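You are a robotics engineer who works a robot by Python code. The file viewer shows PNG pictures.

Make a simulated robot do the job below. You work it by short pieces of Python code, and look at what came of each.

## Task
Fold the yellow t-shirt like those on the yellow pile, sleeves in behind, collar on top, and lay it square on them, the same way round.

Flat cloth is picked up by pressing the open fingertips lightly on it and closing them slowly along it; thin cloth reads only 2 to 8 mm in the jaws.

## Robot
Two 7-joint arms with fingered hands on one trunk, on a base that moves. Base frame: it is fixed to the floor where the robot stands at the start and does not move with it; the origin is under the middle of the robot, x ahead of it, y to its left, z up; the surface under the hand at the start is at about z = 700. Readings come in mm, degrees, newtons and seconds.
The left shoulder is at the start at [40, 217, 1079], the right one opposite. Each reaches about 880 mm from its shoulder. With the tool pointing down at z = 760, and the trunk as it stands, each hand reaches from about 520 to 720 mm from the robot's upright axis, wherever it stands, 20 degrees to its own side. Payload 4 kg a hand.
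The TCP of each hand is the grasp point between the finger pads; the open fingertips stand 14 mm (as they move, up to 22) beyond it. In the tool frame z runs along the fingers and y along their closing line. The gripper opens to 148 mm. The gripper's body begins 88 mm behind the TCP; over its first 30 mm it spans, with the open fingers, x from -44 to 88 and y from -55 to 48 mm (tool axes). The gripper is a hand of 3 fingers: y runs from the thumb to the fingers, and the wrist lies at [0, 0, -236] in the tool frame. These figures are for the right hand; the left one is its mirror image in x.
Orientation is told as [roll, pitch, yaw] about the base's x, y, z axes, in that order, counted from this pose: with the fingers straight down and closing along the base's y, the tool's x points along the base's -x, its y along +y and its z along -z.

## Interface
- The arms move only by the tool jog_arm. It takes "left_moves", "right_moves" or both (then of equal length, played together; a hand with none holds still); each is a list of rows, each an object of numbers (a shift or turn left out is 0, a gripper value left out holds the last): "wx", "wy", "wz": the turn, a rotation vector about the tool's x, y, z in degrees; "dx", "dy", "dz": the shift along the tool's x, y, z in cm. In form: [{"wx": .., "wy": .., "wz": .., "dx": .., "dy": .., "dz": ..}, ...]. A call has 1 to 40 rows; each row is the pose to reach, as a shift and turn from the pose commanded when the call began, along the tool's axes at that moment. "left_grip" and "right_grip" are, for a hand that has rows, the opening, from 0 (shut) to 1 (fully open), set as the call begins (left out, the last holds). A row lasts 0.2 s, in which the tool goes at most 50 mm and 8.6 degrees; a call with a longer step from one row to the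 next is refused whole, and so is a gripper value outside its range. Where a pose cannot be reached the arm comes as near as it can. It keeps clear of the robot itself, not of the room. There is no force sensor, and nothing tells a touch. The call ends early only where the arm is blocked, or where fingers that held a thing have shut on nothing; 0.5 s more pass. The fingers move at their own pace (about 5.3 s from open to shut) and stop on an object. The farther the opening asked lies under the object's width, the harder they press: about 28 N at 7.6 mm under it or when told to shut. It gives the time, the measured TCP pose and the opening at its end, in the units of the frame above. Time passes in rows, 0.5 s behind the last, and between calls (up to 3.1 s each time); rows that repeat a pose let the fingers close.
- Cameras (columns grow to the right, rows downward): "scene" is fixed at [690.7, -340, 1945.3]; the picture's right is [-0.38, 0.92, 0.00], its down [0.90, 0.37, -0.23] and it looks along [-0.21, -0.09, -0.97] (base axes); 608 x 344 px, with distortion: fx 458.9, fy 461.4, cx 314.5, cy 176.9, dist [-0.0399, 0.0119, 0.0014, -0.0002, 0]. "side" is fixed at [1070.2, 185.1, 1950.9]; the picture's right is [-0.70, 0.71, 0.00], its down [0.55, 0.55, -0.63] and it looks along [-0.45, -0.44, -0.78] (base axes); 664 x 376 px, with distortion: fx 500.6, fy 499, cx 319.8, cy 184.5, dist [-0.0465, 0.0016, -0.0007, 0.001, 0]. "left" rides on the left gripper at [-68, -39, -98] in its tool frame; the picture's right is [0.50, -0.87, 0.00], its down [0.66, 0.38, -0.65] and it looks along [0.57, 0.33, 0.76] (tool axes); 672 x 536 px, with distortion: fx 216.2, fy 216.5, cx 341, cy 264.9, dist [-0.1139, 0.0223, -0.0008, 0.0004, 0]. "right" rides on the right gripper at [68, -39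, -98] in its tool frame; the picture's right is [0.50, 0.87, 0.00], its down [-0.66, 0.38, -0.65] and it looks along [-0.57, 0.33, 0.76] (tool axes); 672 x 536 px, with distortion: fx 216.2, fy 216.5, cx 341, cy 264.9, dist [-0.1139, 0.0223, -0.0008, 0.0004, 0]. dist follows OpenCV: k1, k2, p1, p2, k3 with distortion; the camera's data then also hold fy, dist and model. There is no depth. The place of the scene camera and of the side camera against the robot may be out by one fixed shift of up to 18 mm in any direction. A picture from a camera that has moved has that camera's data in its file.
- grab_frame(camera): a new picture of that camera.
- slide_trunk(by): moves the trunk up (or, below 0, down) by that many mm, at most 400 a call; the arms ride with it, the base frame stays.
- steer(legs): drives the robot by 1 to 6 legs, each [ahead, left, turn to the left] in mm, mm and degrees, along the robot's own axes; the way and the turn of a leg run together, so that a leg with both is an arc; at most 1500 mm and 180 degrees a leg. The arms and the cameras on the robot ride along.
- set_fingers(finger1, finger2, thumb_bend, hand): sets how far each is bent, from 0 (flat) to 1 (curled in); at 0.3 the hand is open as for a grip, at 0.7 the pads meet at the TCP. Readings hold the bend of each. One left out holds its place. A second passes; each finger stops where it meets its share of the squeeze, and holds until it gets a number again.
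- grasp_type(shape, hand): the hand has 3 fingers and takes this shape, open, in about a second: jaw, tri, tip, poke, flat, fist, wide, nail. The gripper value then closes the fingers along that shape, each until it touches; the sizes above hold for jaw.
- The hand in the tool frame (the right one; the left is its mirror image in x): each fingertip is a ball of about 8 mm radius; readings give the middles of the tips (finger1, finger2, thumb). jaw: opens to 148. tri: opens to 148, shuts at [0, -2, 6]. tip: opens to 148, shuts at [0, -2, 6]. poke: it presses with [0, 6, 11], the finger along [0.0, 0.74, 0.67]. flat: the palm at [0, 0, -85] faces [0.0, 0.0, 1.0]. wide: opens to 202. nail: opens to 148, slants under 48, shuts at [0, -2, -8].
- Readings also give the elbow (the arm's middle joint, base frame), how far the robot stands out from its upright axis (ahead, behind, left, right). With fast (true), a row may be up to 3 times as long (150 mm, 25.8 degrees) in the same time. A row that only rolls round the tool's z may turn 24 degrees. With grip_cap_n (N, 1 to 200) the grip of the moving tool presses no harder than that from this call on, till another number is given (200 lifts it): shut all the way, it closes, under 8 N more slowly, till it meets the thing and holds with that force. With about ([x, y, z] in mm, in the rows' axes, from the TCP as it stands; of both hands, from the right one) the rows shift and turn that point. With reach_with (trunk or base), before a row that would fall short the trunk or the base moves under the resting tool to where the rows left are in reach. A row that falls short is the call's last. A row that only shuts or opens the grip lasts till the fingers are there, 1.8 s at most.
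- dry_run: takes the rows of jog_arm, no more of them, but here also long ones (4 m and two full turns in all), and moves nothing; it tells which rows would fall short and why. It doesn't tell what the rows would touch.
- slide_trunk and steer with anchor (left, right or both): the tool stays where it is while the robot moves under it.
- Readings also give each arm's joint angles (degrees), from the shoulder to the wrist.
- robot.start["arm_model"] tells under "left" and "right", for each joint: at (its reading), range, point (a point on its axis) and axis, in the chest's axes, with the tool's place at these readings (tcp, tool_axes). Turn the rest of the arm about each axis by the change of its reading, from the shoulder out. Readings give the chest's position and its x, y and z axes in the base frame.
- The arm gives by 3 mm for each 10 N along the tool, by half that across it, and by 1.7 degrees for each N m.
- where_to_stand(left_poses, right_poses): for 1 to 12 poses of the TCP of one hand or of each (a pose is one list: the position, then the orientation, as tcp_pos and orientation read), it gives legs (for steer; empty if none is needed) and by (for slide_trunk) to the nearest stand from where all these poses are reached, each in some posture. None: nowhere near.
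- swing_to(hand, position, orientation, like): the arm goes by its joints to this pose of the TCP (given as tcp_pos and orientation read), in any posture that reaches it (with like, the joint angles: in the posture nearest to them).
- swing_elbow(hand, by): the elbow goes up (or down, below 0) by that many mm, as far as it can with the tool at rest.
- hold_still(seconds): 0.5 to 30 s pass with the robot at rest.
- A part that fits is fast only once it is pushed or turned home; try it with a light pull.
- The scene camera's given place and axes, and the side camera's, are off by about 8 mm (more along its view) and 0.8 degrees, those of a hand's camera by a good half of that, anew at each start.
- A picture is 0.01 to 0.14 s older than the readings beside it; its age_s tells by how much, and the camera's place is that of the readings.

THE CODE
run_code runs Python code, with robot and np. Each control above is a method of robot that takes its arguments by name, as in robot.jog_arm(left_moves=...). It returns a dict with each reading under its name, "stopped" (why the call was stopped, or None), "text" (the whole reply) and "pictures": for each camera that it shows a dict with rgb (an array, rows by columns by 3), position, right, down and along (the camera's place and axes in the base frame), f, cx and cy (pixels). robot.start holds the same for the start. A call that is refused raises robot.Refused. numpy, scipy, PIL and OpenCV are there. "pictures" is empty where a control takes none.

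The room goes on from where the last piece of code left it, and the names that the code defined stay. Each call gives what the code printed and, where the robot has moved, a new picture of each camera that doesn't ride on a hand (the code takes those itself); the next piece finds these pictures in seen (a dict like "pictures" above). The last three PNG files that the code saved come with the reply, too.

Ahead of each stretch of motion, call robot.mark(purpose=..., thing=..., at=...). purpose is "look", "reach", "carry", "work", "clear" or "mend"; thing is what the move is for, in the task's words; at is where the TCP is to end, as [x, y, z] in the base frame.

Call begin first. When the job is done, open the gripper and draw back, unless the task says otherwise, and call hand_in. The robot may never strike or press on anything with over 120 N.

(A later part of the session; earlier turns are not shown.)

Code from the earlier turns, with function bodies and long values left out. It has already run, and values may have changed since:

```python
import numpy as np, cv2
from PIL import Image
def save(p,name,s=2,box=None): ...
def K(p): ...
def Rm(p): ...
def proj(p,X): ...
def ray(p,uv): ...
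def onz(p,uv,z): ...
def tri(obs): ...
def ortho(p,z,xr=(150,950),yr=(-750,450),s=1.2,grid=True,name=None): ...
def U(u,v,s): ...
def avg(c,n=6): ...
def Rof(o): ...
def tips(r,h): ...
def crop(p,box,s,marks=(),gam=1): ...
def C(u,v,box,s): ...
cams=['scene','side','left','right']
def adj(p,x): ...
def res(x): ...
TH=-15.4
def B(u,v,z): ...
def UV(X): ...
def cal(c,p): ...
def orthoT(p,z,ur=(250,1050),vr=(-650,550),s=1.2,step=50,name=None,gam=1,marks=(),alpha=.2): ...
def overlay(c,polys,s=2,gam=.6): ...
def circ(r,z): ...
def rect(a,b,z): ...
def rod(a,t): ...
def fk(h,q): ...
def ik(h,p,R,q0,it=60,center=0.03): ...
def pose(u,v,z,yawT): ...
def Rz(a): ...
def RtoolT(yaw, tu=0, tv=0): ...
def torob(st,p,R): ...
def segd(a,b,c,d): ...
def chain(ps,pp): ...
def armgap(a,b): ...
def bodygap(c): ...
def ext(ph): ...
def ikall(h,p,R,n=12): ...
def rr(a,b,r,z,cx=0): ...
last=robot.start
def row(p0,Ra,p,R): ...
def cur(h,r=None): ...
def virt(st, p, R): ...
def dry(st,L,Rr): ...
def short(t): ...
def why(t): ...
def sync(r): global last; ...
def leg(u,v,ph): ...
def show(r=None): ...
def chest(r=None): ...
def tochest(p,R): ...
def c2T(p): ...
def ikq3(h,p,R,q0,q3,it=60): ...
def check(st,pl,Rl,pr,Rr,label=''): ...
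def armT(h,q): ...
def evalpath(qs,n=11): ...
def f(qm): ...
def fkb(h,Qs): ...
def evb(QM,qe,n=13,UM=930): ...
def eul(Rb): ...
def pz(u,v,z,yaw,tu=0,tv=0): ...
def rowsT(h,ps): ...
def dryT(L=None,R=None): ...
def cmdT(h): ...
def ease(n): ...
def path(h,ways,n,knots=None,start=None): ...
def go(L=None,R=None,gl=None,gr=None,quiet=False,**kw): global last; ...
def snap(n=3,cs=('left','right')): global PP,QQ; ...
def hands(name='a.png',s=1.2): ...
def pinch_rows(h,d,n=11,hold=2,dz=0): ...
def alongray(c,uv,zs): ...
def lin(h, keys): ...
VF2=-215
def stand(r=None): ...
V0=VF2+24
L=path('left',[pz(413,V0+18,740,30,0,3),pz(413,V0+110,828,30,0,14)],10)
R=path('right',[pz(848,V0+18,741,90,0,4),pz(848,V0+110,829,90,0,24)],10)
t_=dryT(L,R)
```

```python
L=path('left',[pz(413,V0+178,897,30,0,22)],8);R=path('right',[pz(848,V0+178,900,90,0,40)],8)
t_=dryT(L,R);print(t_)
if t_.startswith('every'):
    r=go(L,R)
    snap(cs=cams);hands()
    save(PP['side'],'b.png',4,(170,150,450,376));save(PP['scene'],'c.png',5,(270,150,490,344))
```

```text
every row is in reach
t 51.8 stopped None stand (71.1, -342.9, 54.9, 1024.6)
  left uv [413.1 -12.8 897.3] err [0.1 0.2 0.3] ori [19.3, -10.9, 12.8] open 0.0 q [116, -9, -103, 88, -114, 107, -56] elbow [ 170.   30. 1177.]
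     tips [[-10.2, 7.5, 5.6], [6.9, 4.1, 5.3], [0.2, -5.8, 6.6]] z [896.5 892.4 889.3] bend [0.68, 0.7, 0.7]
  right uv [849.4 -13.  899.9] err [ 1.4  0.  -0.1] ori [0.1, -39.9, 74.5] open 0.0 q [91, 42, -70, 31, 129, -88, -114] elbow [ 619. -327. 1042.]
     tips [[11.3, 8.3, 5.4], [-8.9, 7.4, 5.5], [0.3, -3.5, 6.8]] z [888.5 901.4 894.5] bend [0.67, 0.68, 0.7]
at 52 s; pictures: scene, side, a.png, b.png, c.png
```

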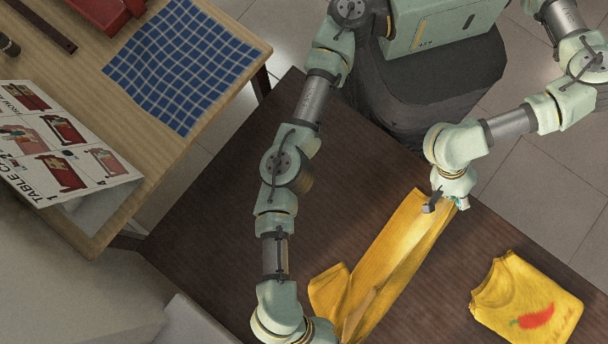

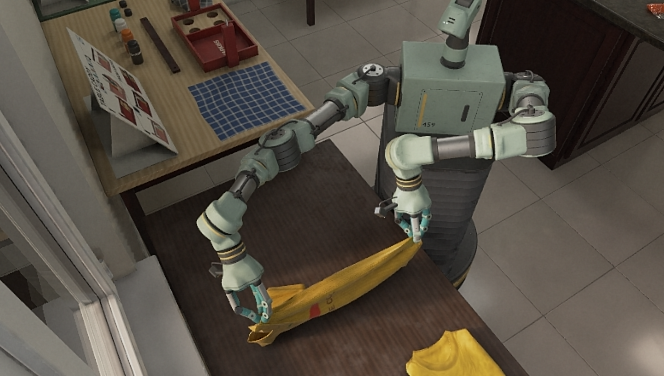

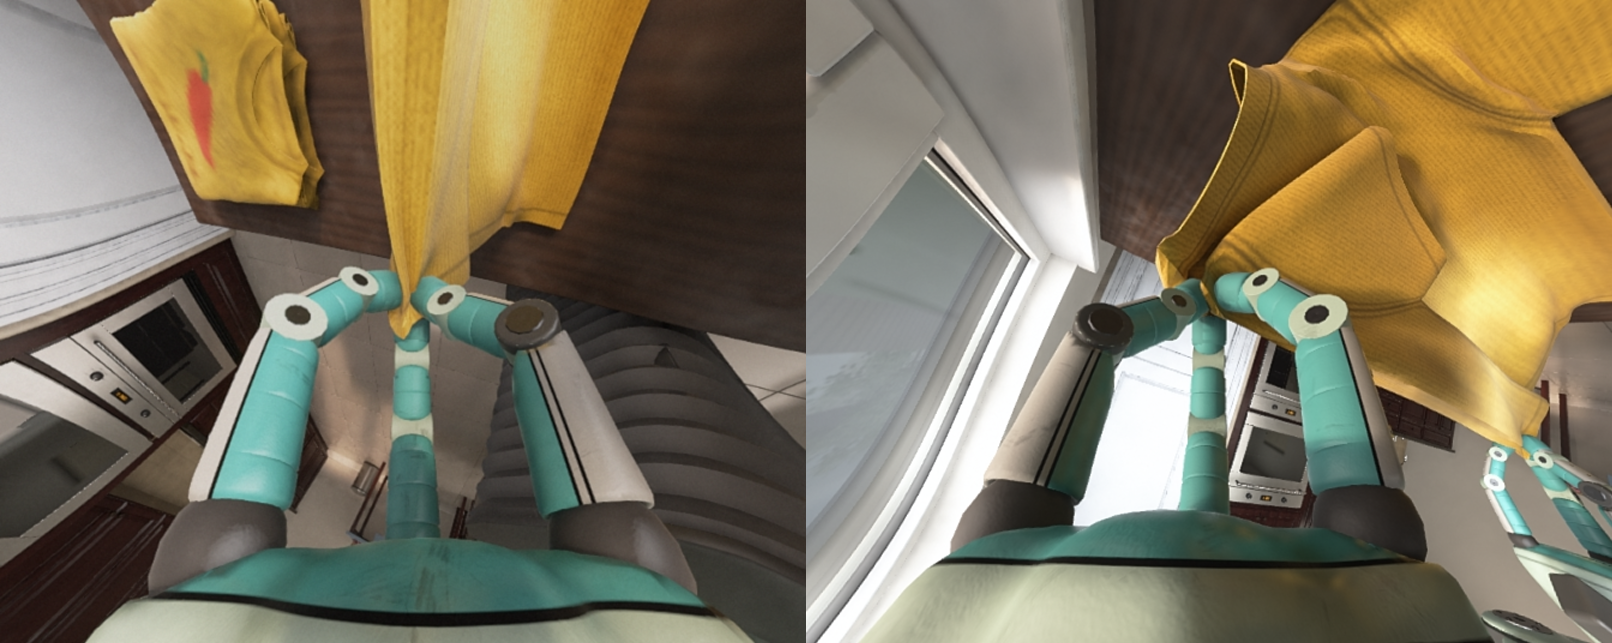

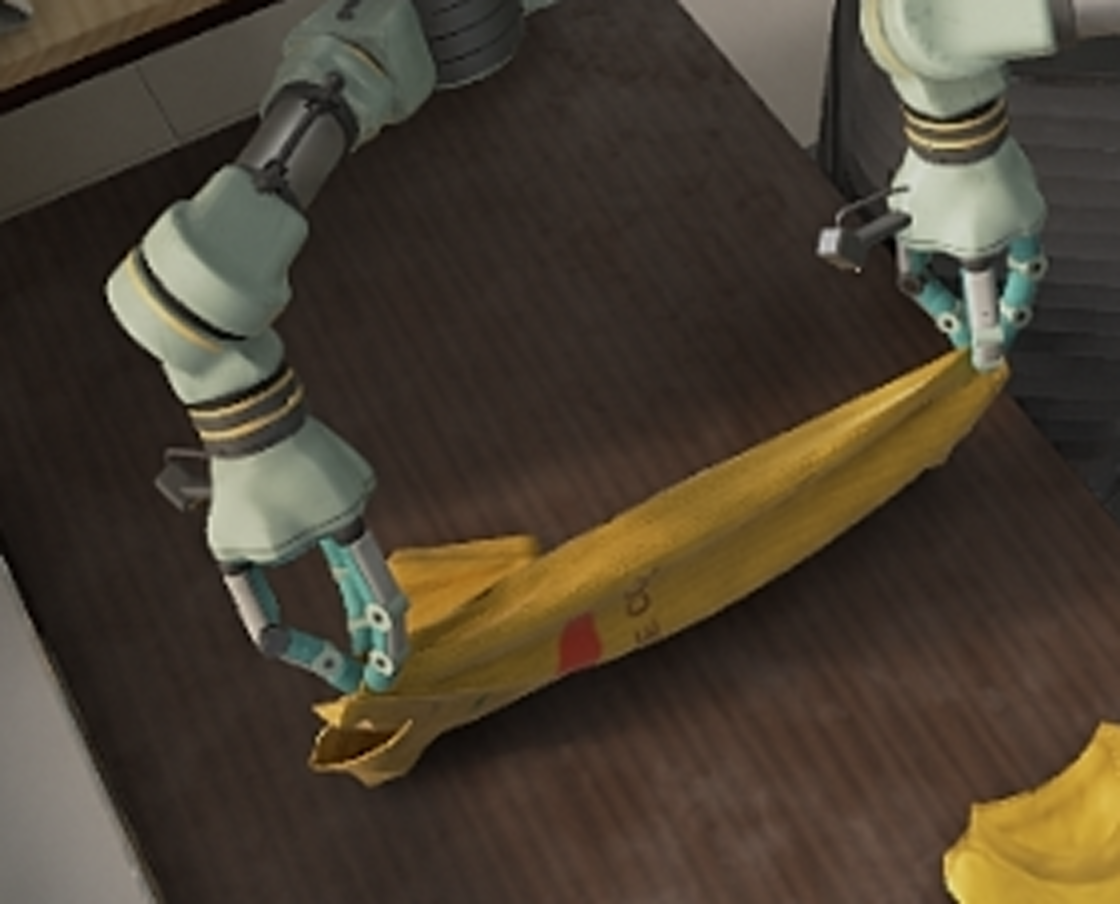

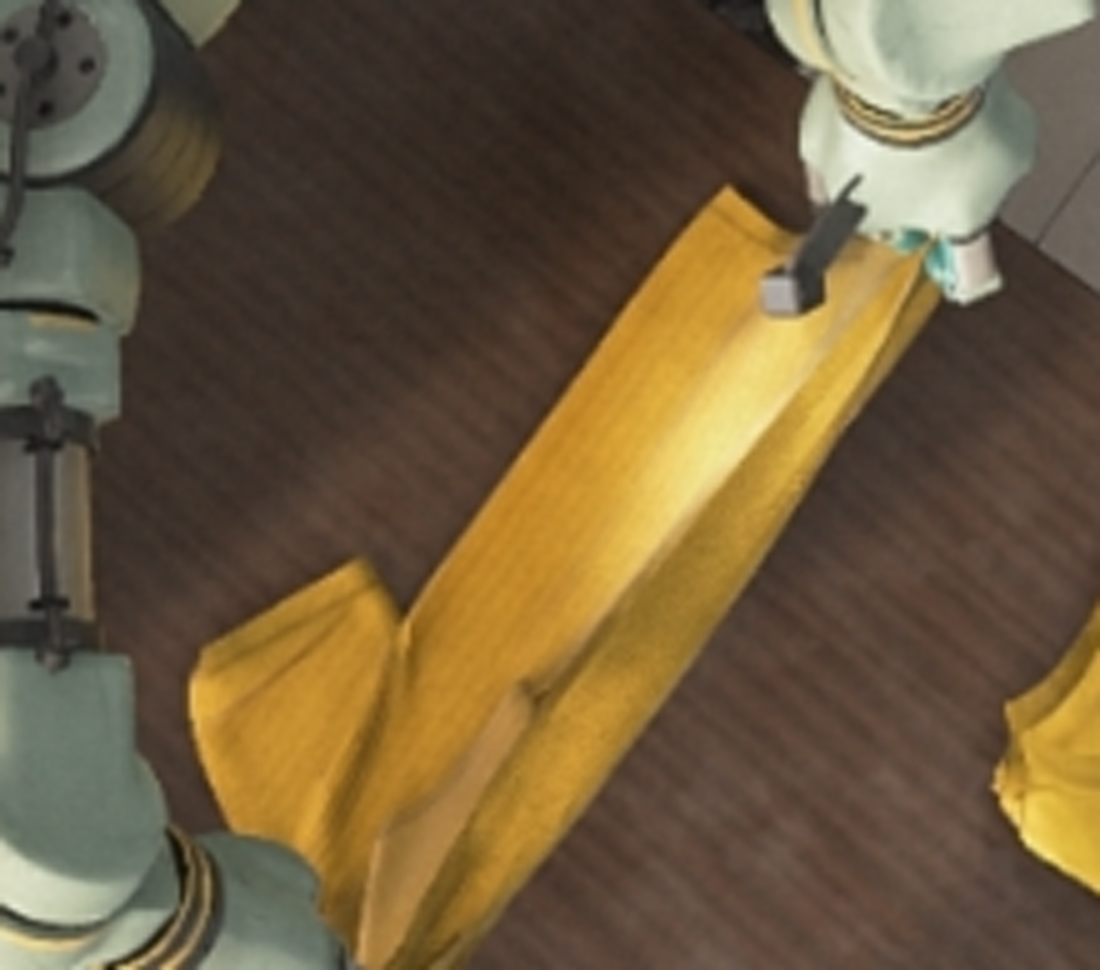

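```python
for n,ob in {'tip':dict(right=U(1378-806,127,1.2),scene=C(376,840,(270,150),5)),'low':dict(right=U(1443-806,255,1.2),scene=C(520,685,(270,150),5)),'pit':dict(right=U(1424-806,299,1.2),scene=C(542,700,(270,150),5))}.items():
    X,e=tri([(QQ[c],uv) for c,uv in ob.items()]);print(n,UV(X).round(),e)
orthoT(QQ['scene'],706,(340,940),(-300,100),1.8,20,gam=.8,name='a.png')
Image.fromarray(crop(PP['right'],(260,0,672,420),2.6)).save('b.png')
```

```text
tip [785. -37. 743.] [0.3, 0.3]
low [683. -30. 785.] [0.4, 0.4]
pit [685. -20. 823.] [1.3, 1.3]
at 52 s; pictures: a.png, b.png
```

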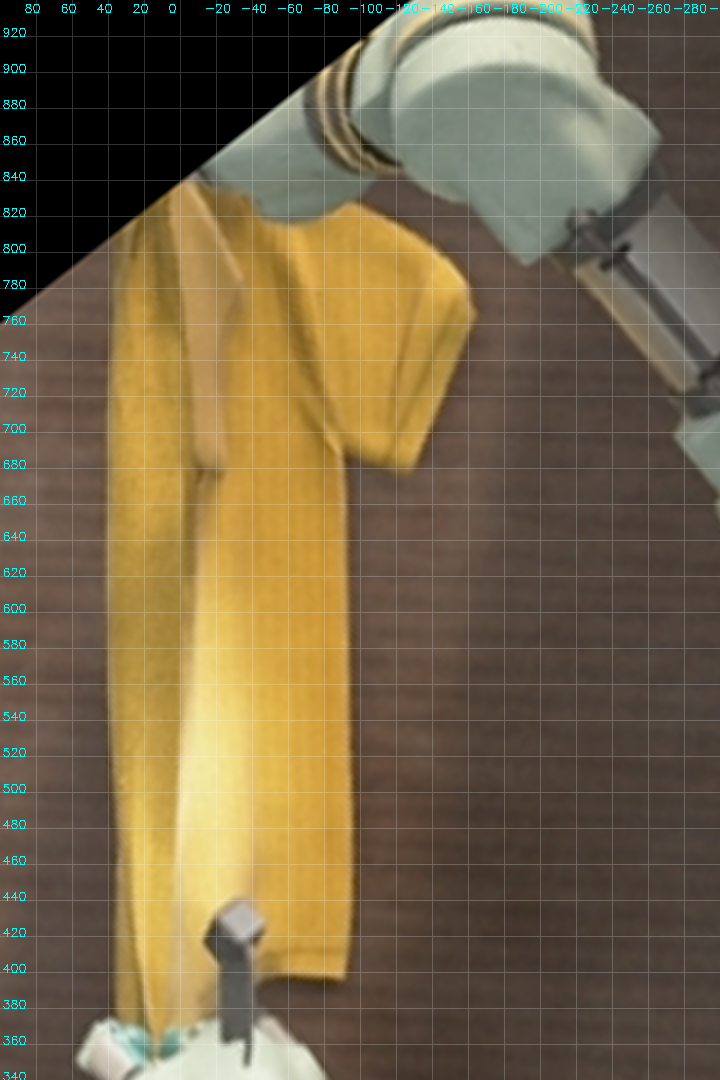

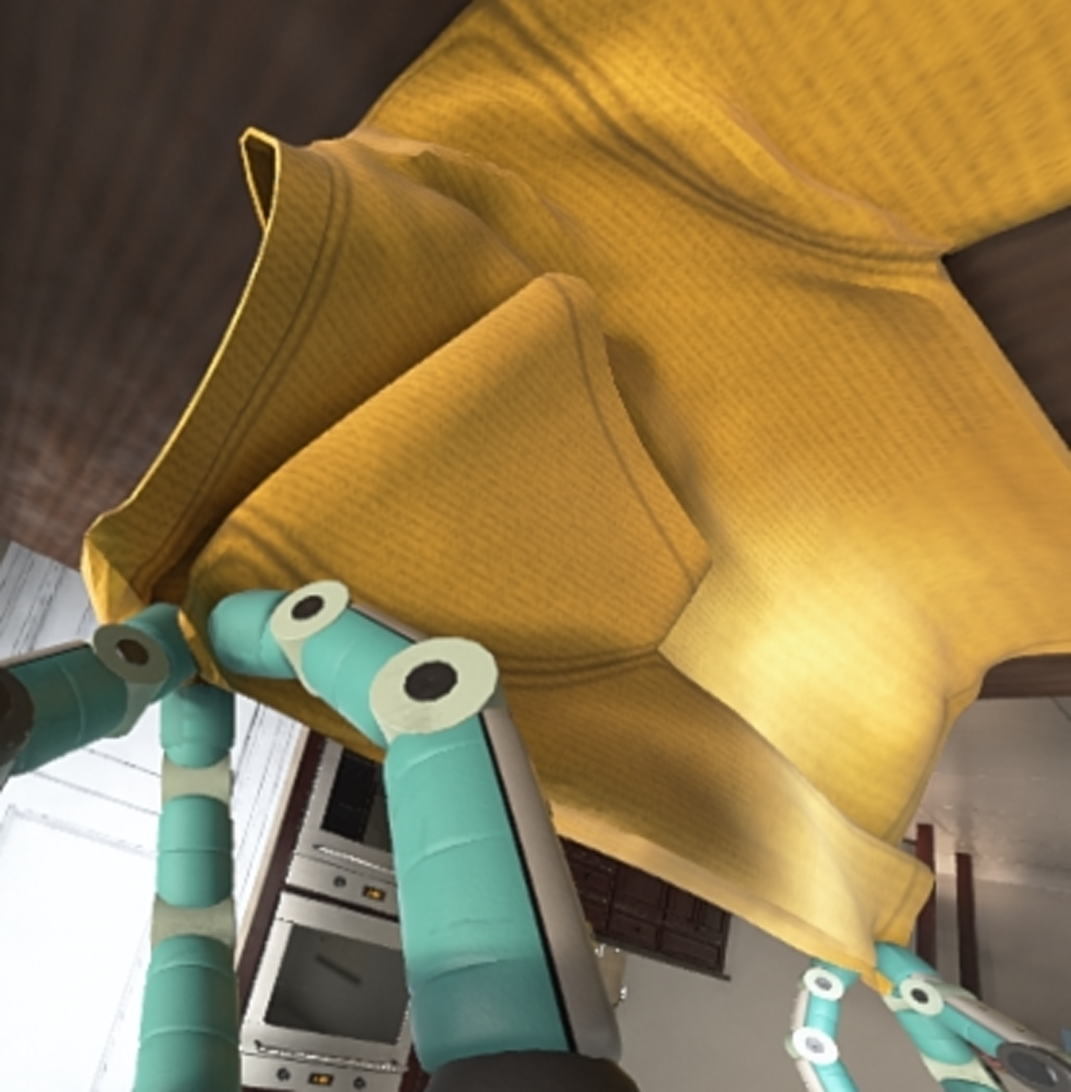

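```python
L=path('left',[pz(413,V0+171,866,30,0,22),pz(413,V0+136,837,30,0,19),pz(413,V0+100,803,30,0,16)],11)
R=path('right',[pz(848,V0+171,868,90,0,39),pz(848,V0+136,839,90,0,33),pz(848,V0+100,805,90,0,27)],11)
t_=dryT(L,R);print(t_)
if t_.startswith('every'):
    r=go(L,R)
    snap(cs=cams);hands()
    save(PP['side'],'b.png',4,(170,150,450,376));save(PP['scene'],'c.png',5,(250,150,470,344))
```

```text
every row is in reach
t 55.1 stopped None stand (71.2, -343.3, 54.9, 1025.7)
  left uv [412.7 -91.9 803.1] err [-0.3 -0.9  0.1] ori [14.0, -7.8, 13.7] open 0.0 q [104, -15, -103, 92, -119, 104, -42] elbow [ 208.   22. 1105.]
     tips [[-10.2, 7.5, 5.6], [6.9, 4.1, 5.3], [0.2, -5.8, 6.6]] z [800.9 798.1 795.3] bend [0.68, 0.7, 0.7]
  right uv [847.7 -91.4 804.8] err [-0.3 -0.4 -0.2] ori [0.2, -27.1, 74.4] open 0.0 q [84, 52, -77, 44, 126, -88, -110] elbow [ 631. -383. 1008.]
     tips [[11.3, 8.3, 5.4], [-8.9, 7.4, 5.5], [0.3, -3.5, 6.8]] z [794.9 804.  798.6] bend [0.67, 0.68, 0.7]
at 55 s; pictures: scene, side, a.png, b.png, c.png
```

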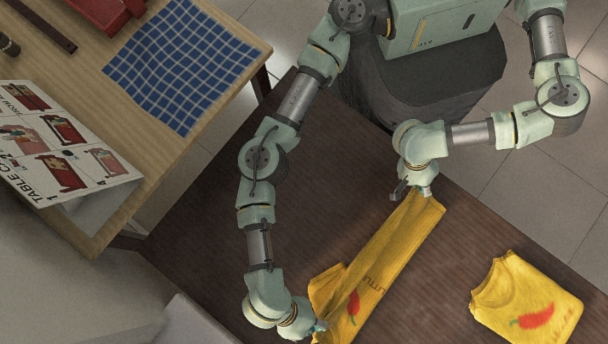

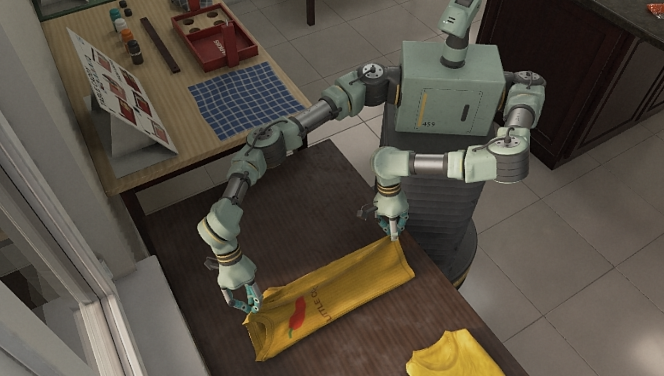

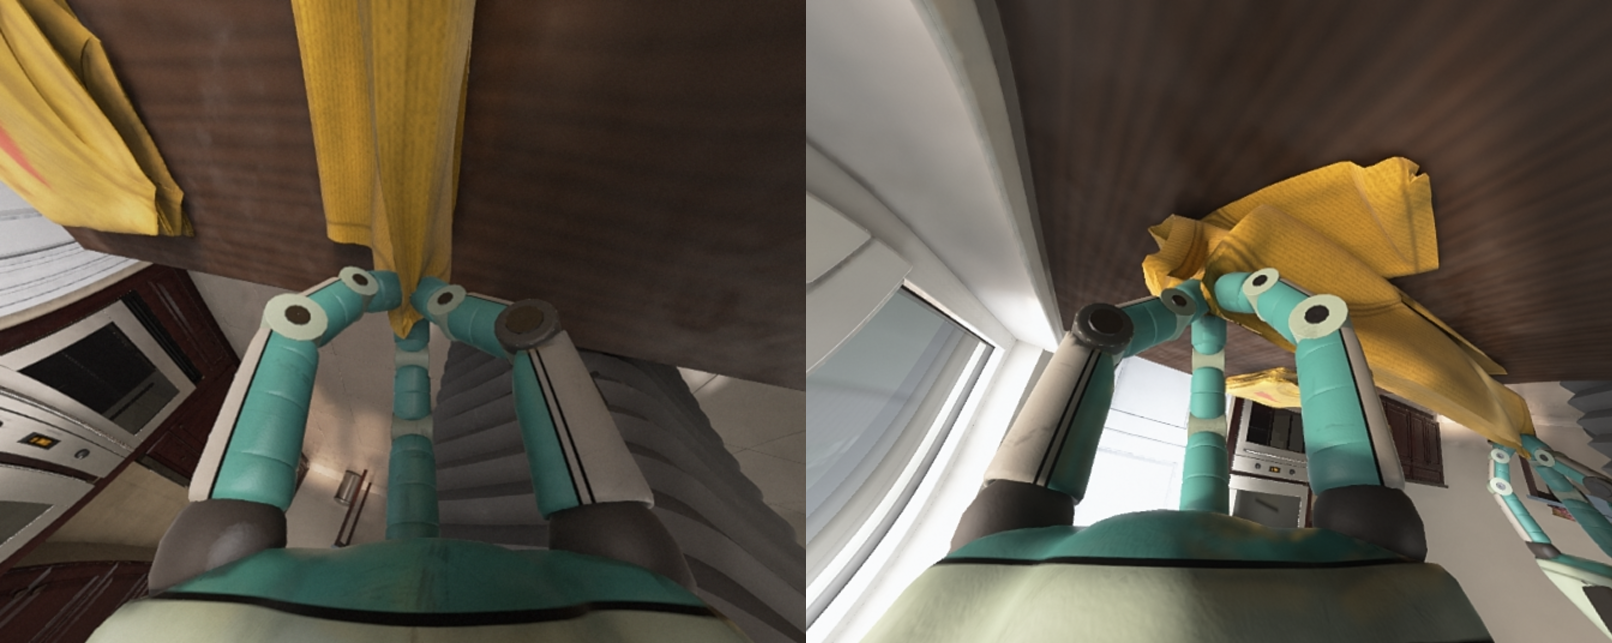

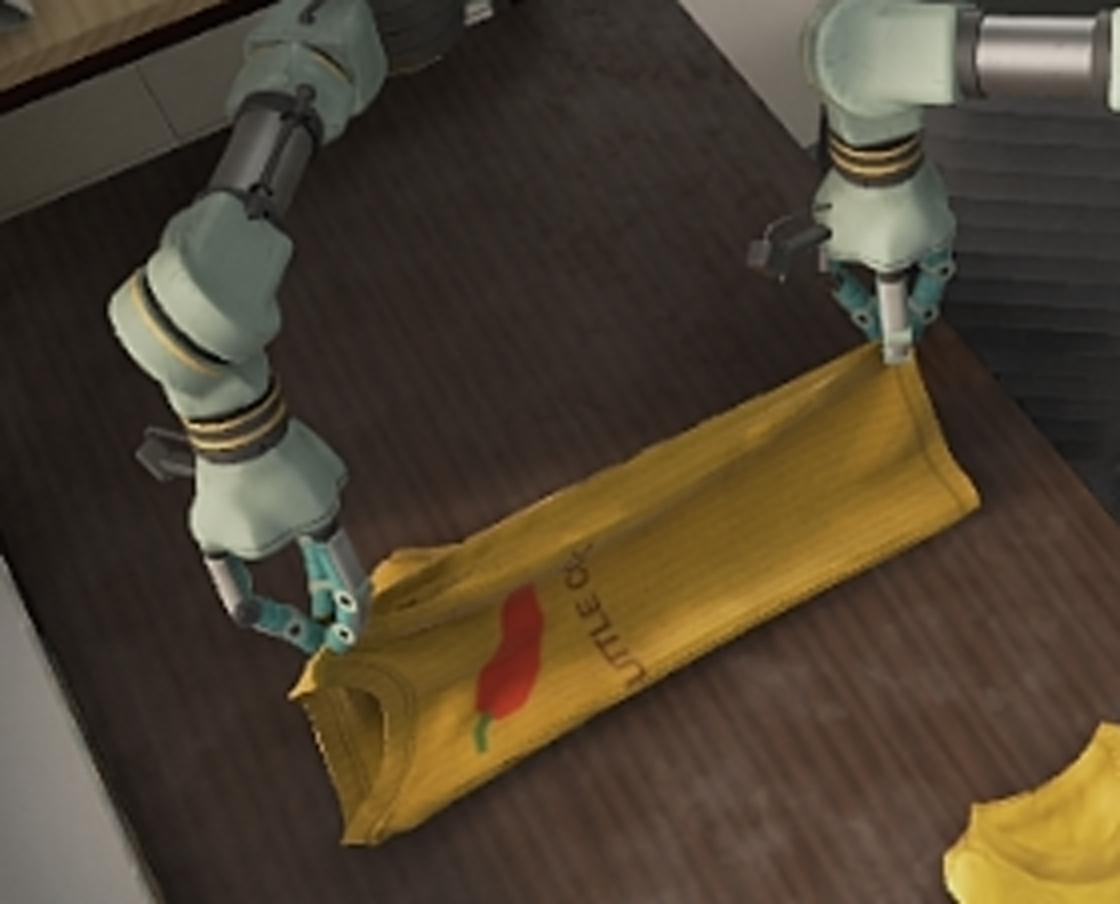

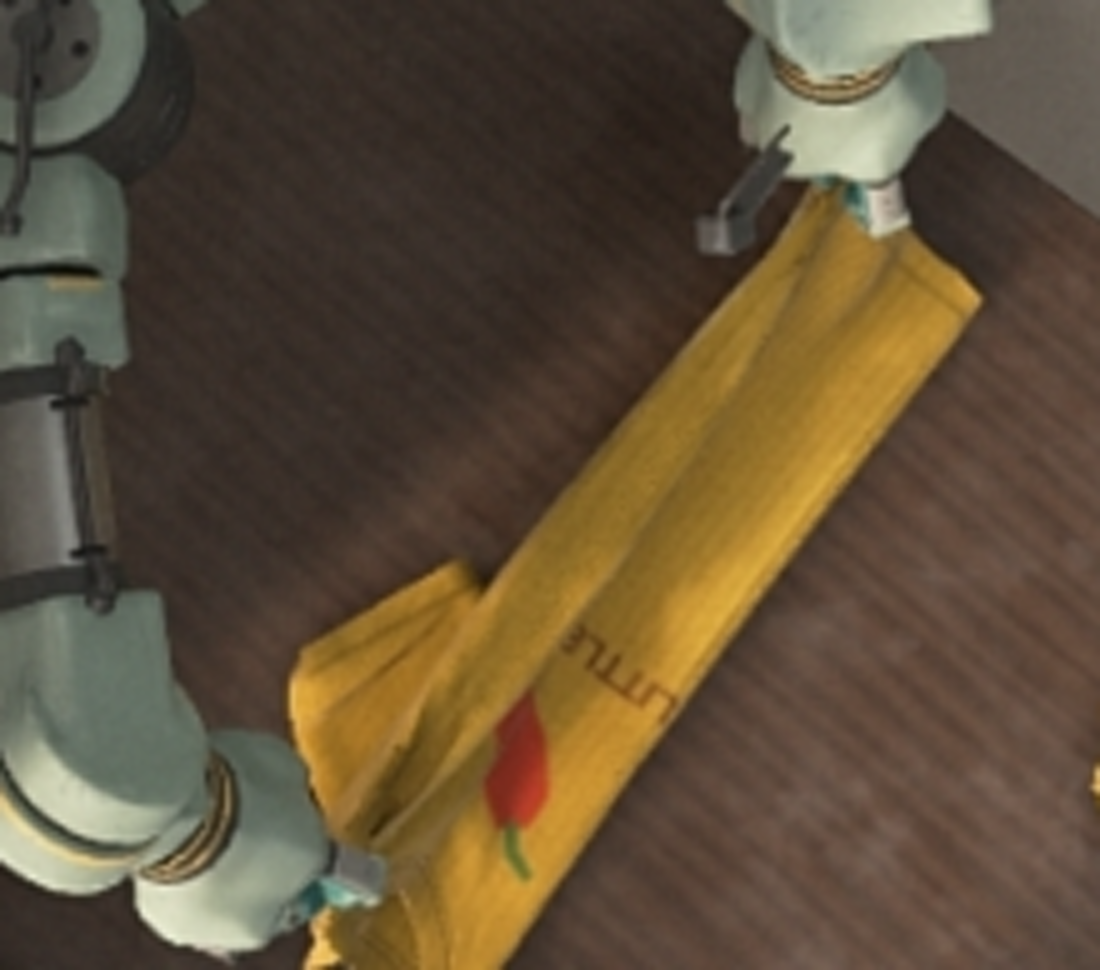

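```python
L=path('left',[pz(413,V0+84,778,30,0,16),pz(413,V0+46,752,30,0,13),pz(413,V0+17,732,30,0,9),pz(413,V0,722,30,0,6)],12)
R=path('right',[pz(848,V0+84,781,90,0,25),pz(848,V0+46,755,90,0,21),pz(848,V0+17,736,90,0,17),pz(848,V0,725,90,0,15)],12)
t_=dryT(L,R);print(t_)
def two(z=712,ur=(340,940),vr=(-300,100),s=1.8,name='c.png'):
    a=orthoT(QQ['side'],z,ur,vr,s,20,gam=.8);b=orthoT(QQ['scene'],z,ur,vr,s,20,gam=.8)
    Image.fromarray(np.hstack([a,b])).save(name)
if t_.startswith('every'):
    r=go(L,R)
    snap(cs=cams);hands();two()
```

```text
every row is in reach
t 58.4 stopped None stand (71.1, -343.8, 54.9, 1025.5)
  left uv [ 413.1 -191.4  722.5] err [ 0.1 -0.4  0.5] ori [5.4, -3.0, 14.6] open 0.0 q [91, -22, -104, 90, -122, 97, -32] elbow [ 237.   -9. 1027.]
     tips [[-10.2, 7.5, 5.6], [6.9, 4.1, 5.3], [0.2, -5.8, 6.6]] z [718.2 717.3 715.4] bend [0.68, 0.7, 0.7]
  right uv [ 848.3 -191.6  724.9] err [ 0.3 -0.6 -0.1] ori [-0.1, -15.1, 74.5] open 0.0 q [78, 60, -82, 52, 122, -87, -110] elbow [ 634. -436.  986.]
     tips [[10.7, 7.7, 5.7], [-8.9, 7.4, 5.5], [0.3, -3.5, 6.8]] z [716.6 721.9 718.3] bend [0.67, 0.68, 0.7]
at 58 s; pictures: scene, side, a.png, c.png
```

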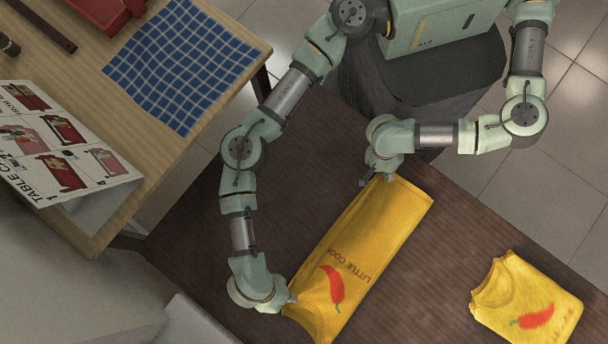

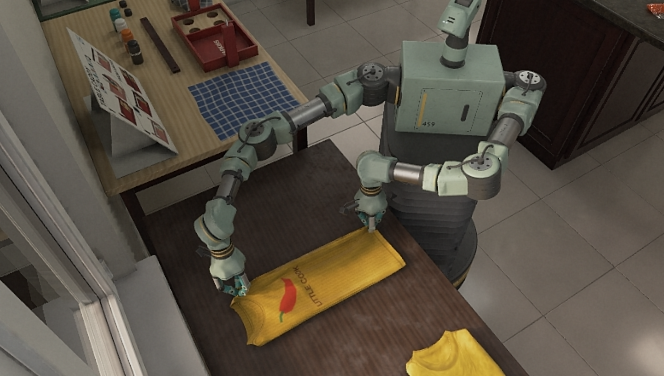

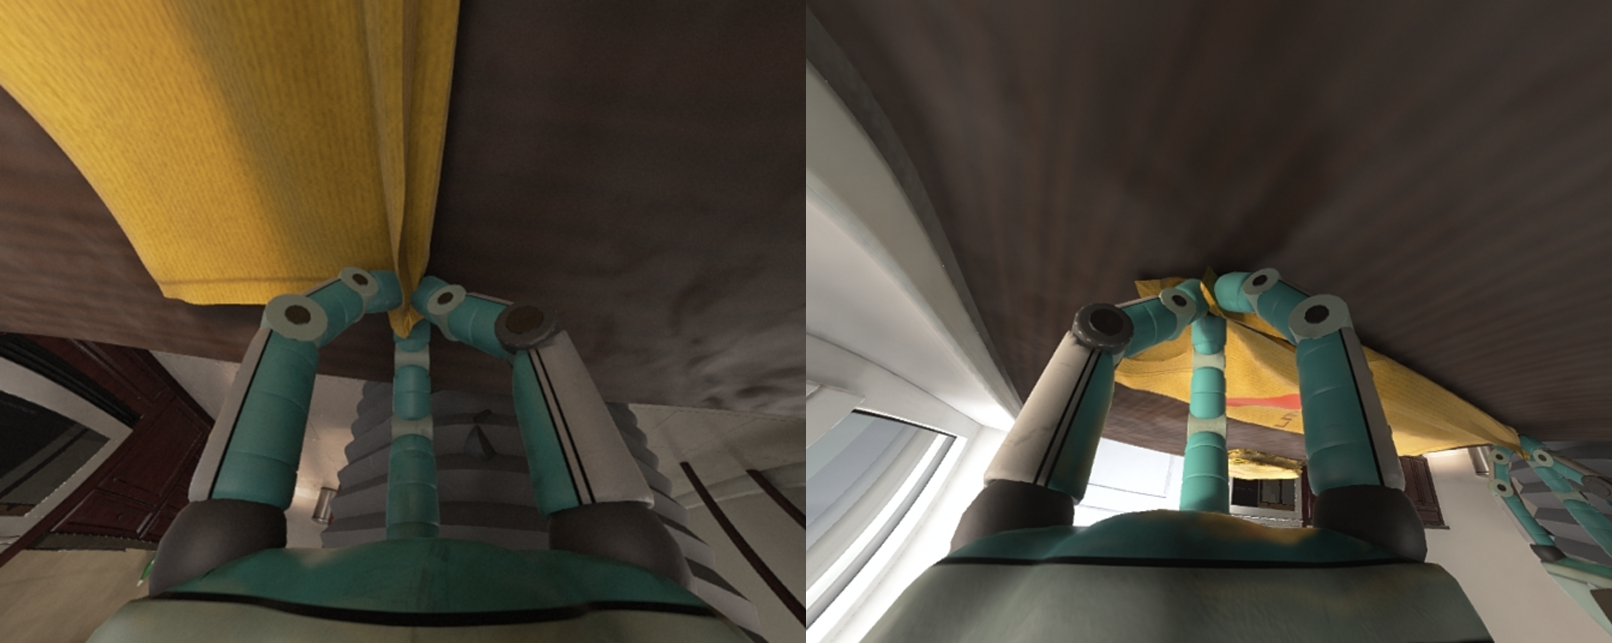

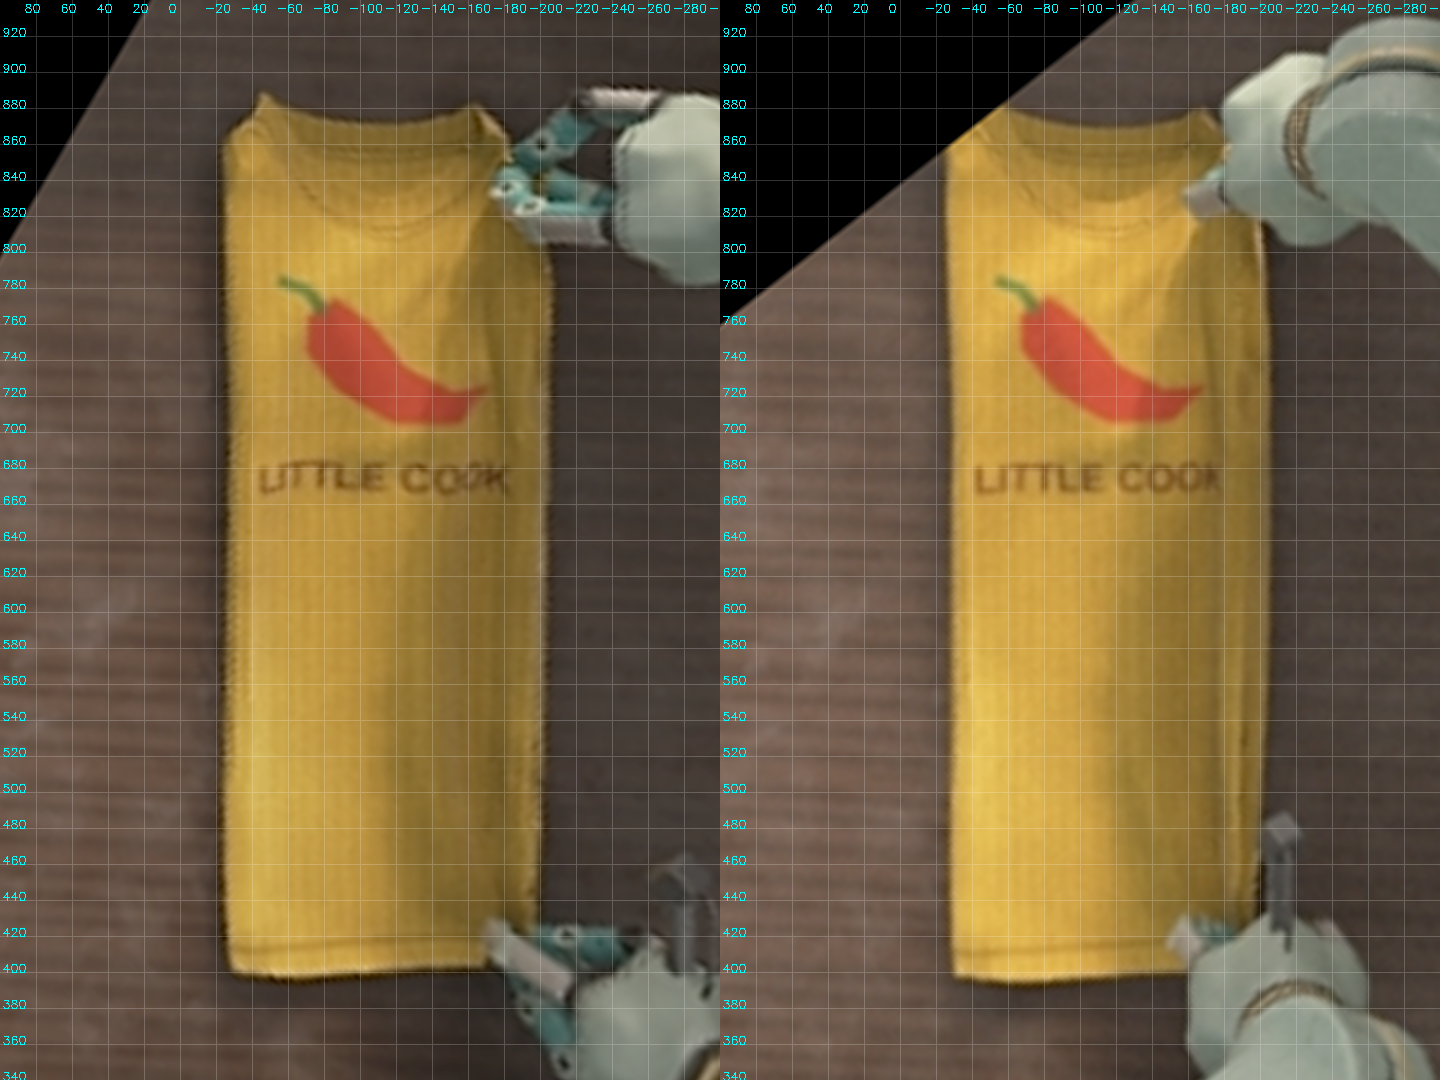

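```python
L=lin('left',[(4,pz(413,V0-17,721,30,0,2))]);R=lin('right',[(4,pz(848,V0-17,724,90,0,15))])
t_=dryT(L,R);print(t_)
r=go(L,R,quiet=True)
robot.mark(purpose='clear',thing='yellow t-shirt',at=B(848,V0-25,800).round().tolist())
L=lin('left',[(3,pz(412,V0-21,723,30,0,1)),(7,pz(408,V0-27,734,30)),(12,pz(404,V0-20,800,30))])
R=lin('right',[(3,pz(849,V0-21,726,90,0,15)),(7,pz(853,V0-30,738,90,0,12)),(12,pz(848,V0-25,800,90))])
t_=dryT(L,R);print(t_)
if t_.startswith('every'):
    r=go(L,R,gl=64/148,gr=64/148)
    snap(cs=cams);hands();two()
```

```text
every row is in reach
every row is in reach
t 62.7 stopped None stand (71.3, -343.8, 54.9, 1024.8)
  left uv [ 403.6 -211.9  800.2] err [-0.4 -0.9  0.2] ori [0.0, 0.0, 14.7] open 64.5 q [97, -19, -93, 94, -115, 101, -33] elbow [ 226.    5. 1065.]
     tips [[-34.7, 20.1, 5.6], [35.5, 19.7, 6.2], [-0.2, -39.4, 5.9]] z [794.6 794.  794.3] bend [0.53, 0.53, 0.53]
  right uv [ 849.1 -216.8  800.2] err [ 1.1 -0.8  0.2] ori [0.0, 0.0, 74.5] open 65.1 q [91, 55, -88, 48, 125, -112, -96] elbow [ 635. -403. 1031.]
     tips [[34.4, 20.0, 6.2], [-33.6, 20.4, 5.2], [-0.9, -40.1, 6.0]] z [794.  795.  794.2] bend [0.53, 0.53, 0.52]
at 63 s; pictures: scene, side, a.png, c.png
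```

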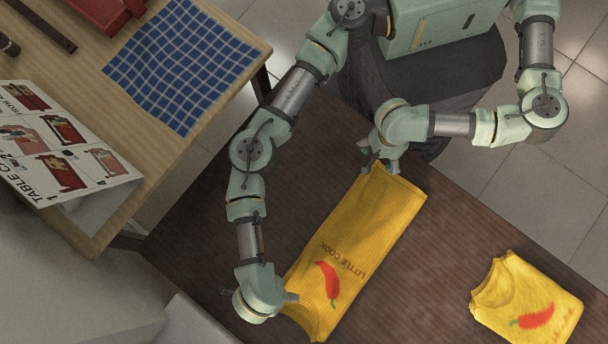

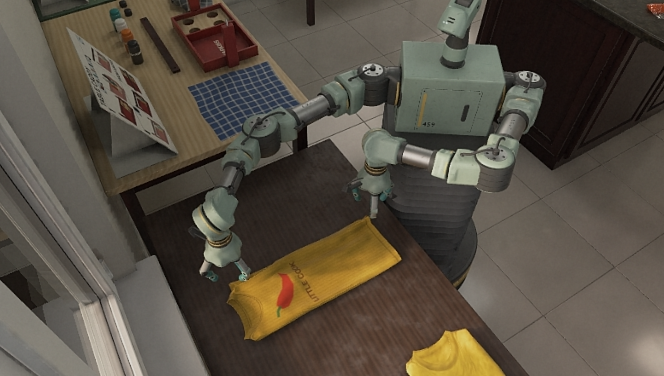

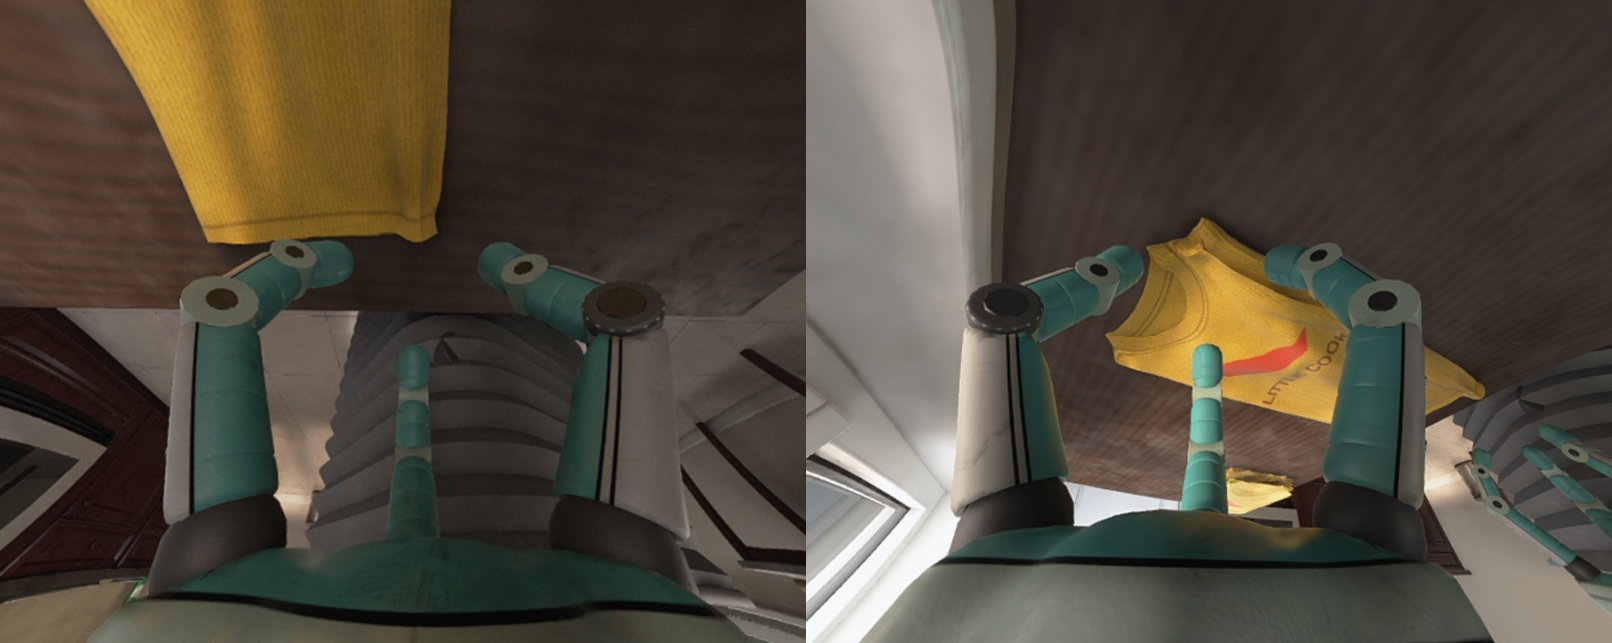

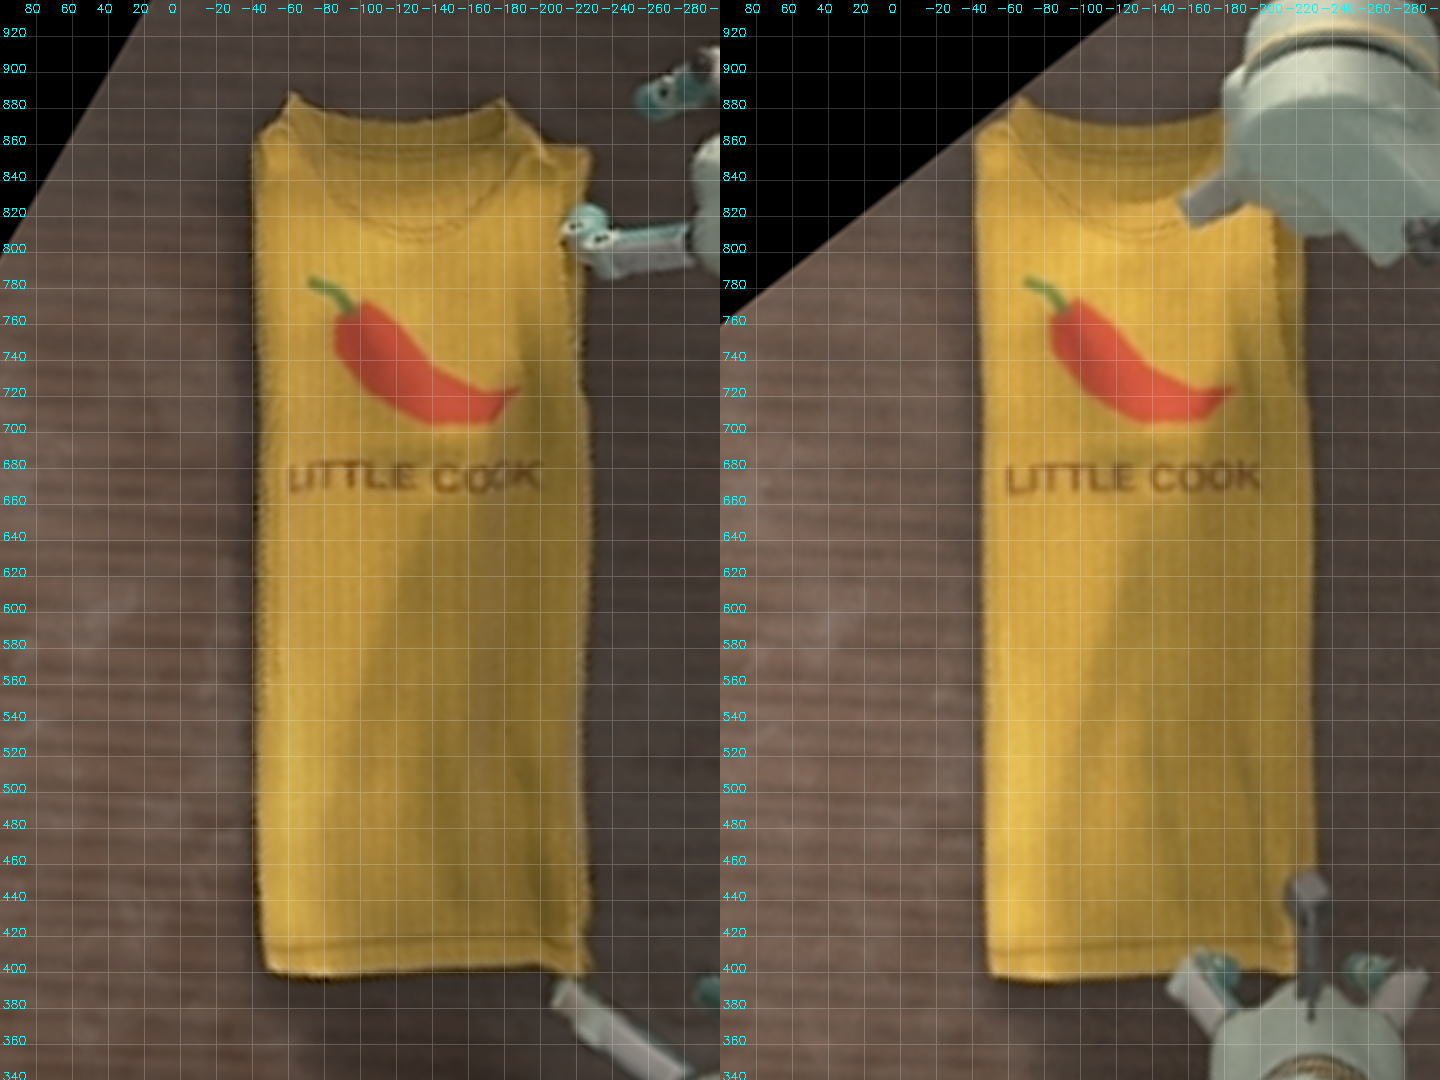

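```python
UM=633
robot.mark(purpose='reach',thing='yellow t-shirt, both side edges at half length',at=B(UM,-135,730).round().tolist())
def rob2T(x,y,z,yaw,st=None):
    st=st or stand(); a=Rz(st[2])@[x,y,0]; return pz(st[0]+a[0],st[1]+a[1],z,yaw+st[2])
L=path('left',[rob2T(440,-40,815,20)],11);R=path('right',[rob2T(560,-310,815,15)],11)
t_=dryT(L,R);print(t_)
if t_.startswith('every'):
    r=go(L,R,gl=78/148,gr=78/148,quiet=True)
    st=stand();last['robot x, y, heading']=list(B(st[0],st[1],0)[:2])+[st[2]+TH]
    r=robot.steer(legs=[leg(68,-120,0)]);sync(r);show()
    snap(cs=cams);hands();two()
```

```text
every row is in reach
t 68.1 stopped None stand (66.1, -121.6, 0.5, 1024.6)
  left uv [ 505.4 -159.7  815.5] err [0. 0. 0.] ori [0.0, 0.0, 5.0] open 77.3 q [96, 8, -93, 98, -118, 105, -13] elbow [ 468.  120. 1065.]
     tips [[-40.1, 22.8, 5.7], [40.4, 23.0, 5.9], [0.1, -47.4, 5.7]] z [809.8 809.6 809.8] bend [0.49, 0.49, 0.49]
  right uv [ 628.2 -428.7  815. ] err [0. 0. 0.] ori [-0.1, -0.1, 0.0] open 77.3 q [98, 46, -99, 84, 130, -106, -34] elbow [ 385. -573. 1061.]
     tips [[40.2, 23.3, 5.9], [-40.2, 23.3, 5.0], [0.8, -47.4, 5.8]] z [809.  810.  809.3] bend [0.49, 0.49, 0.49]
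at 68 s; pictures: scene, side, a.png, c.png
```

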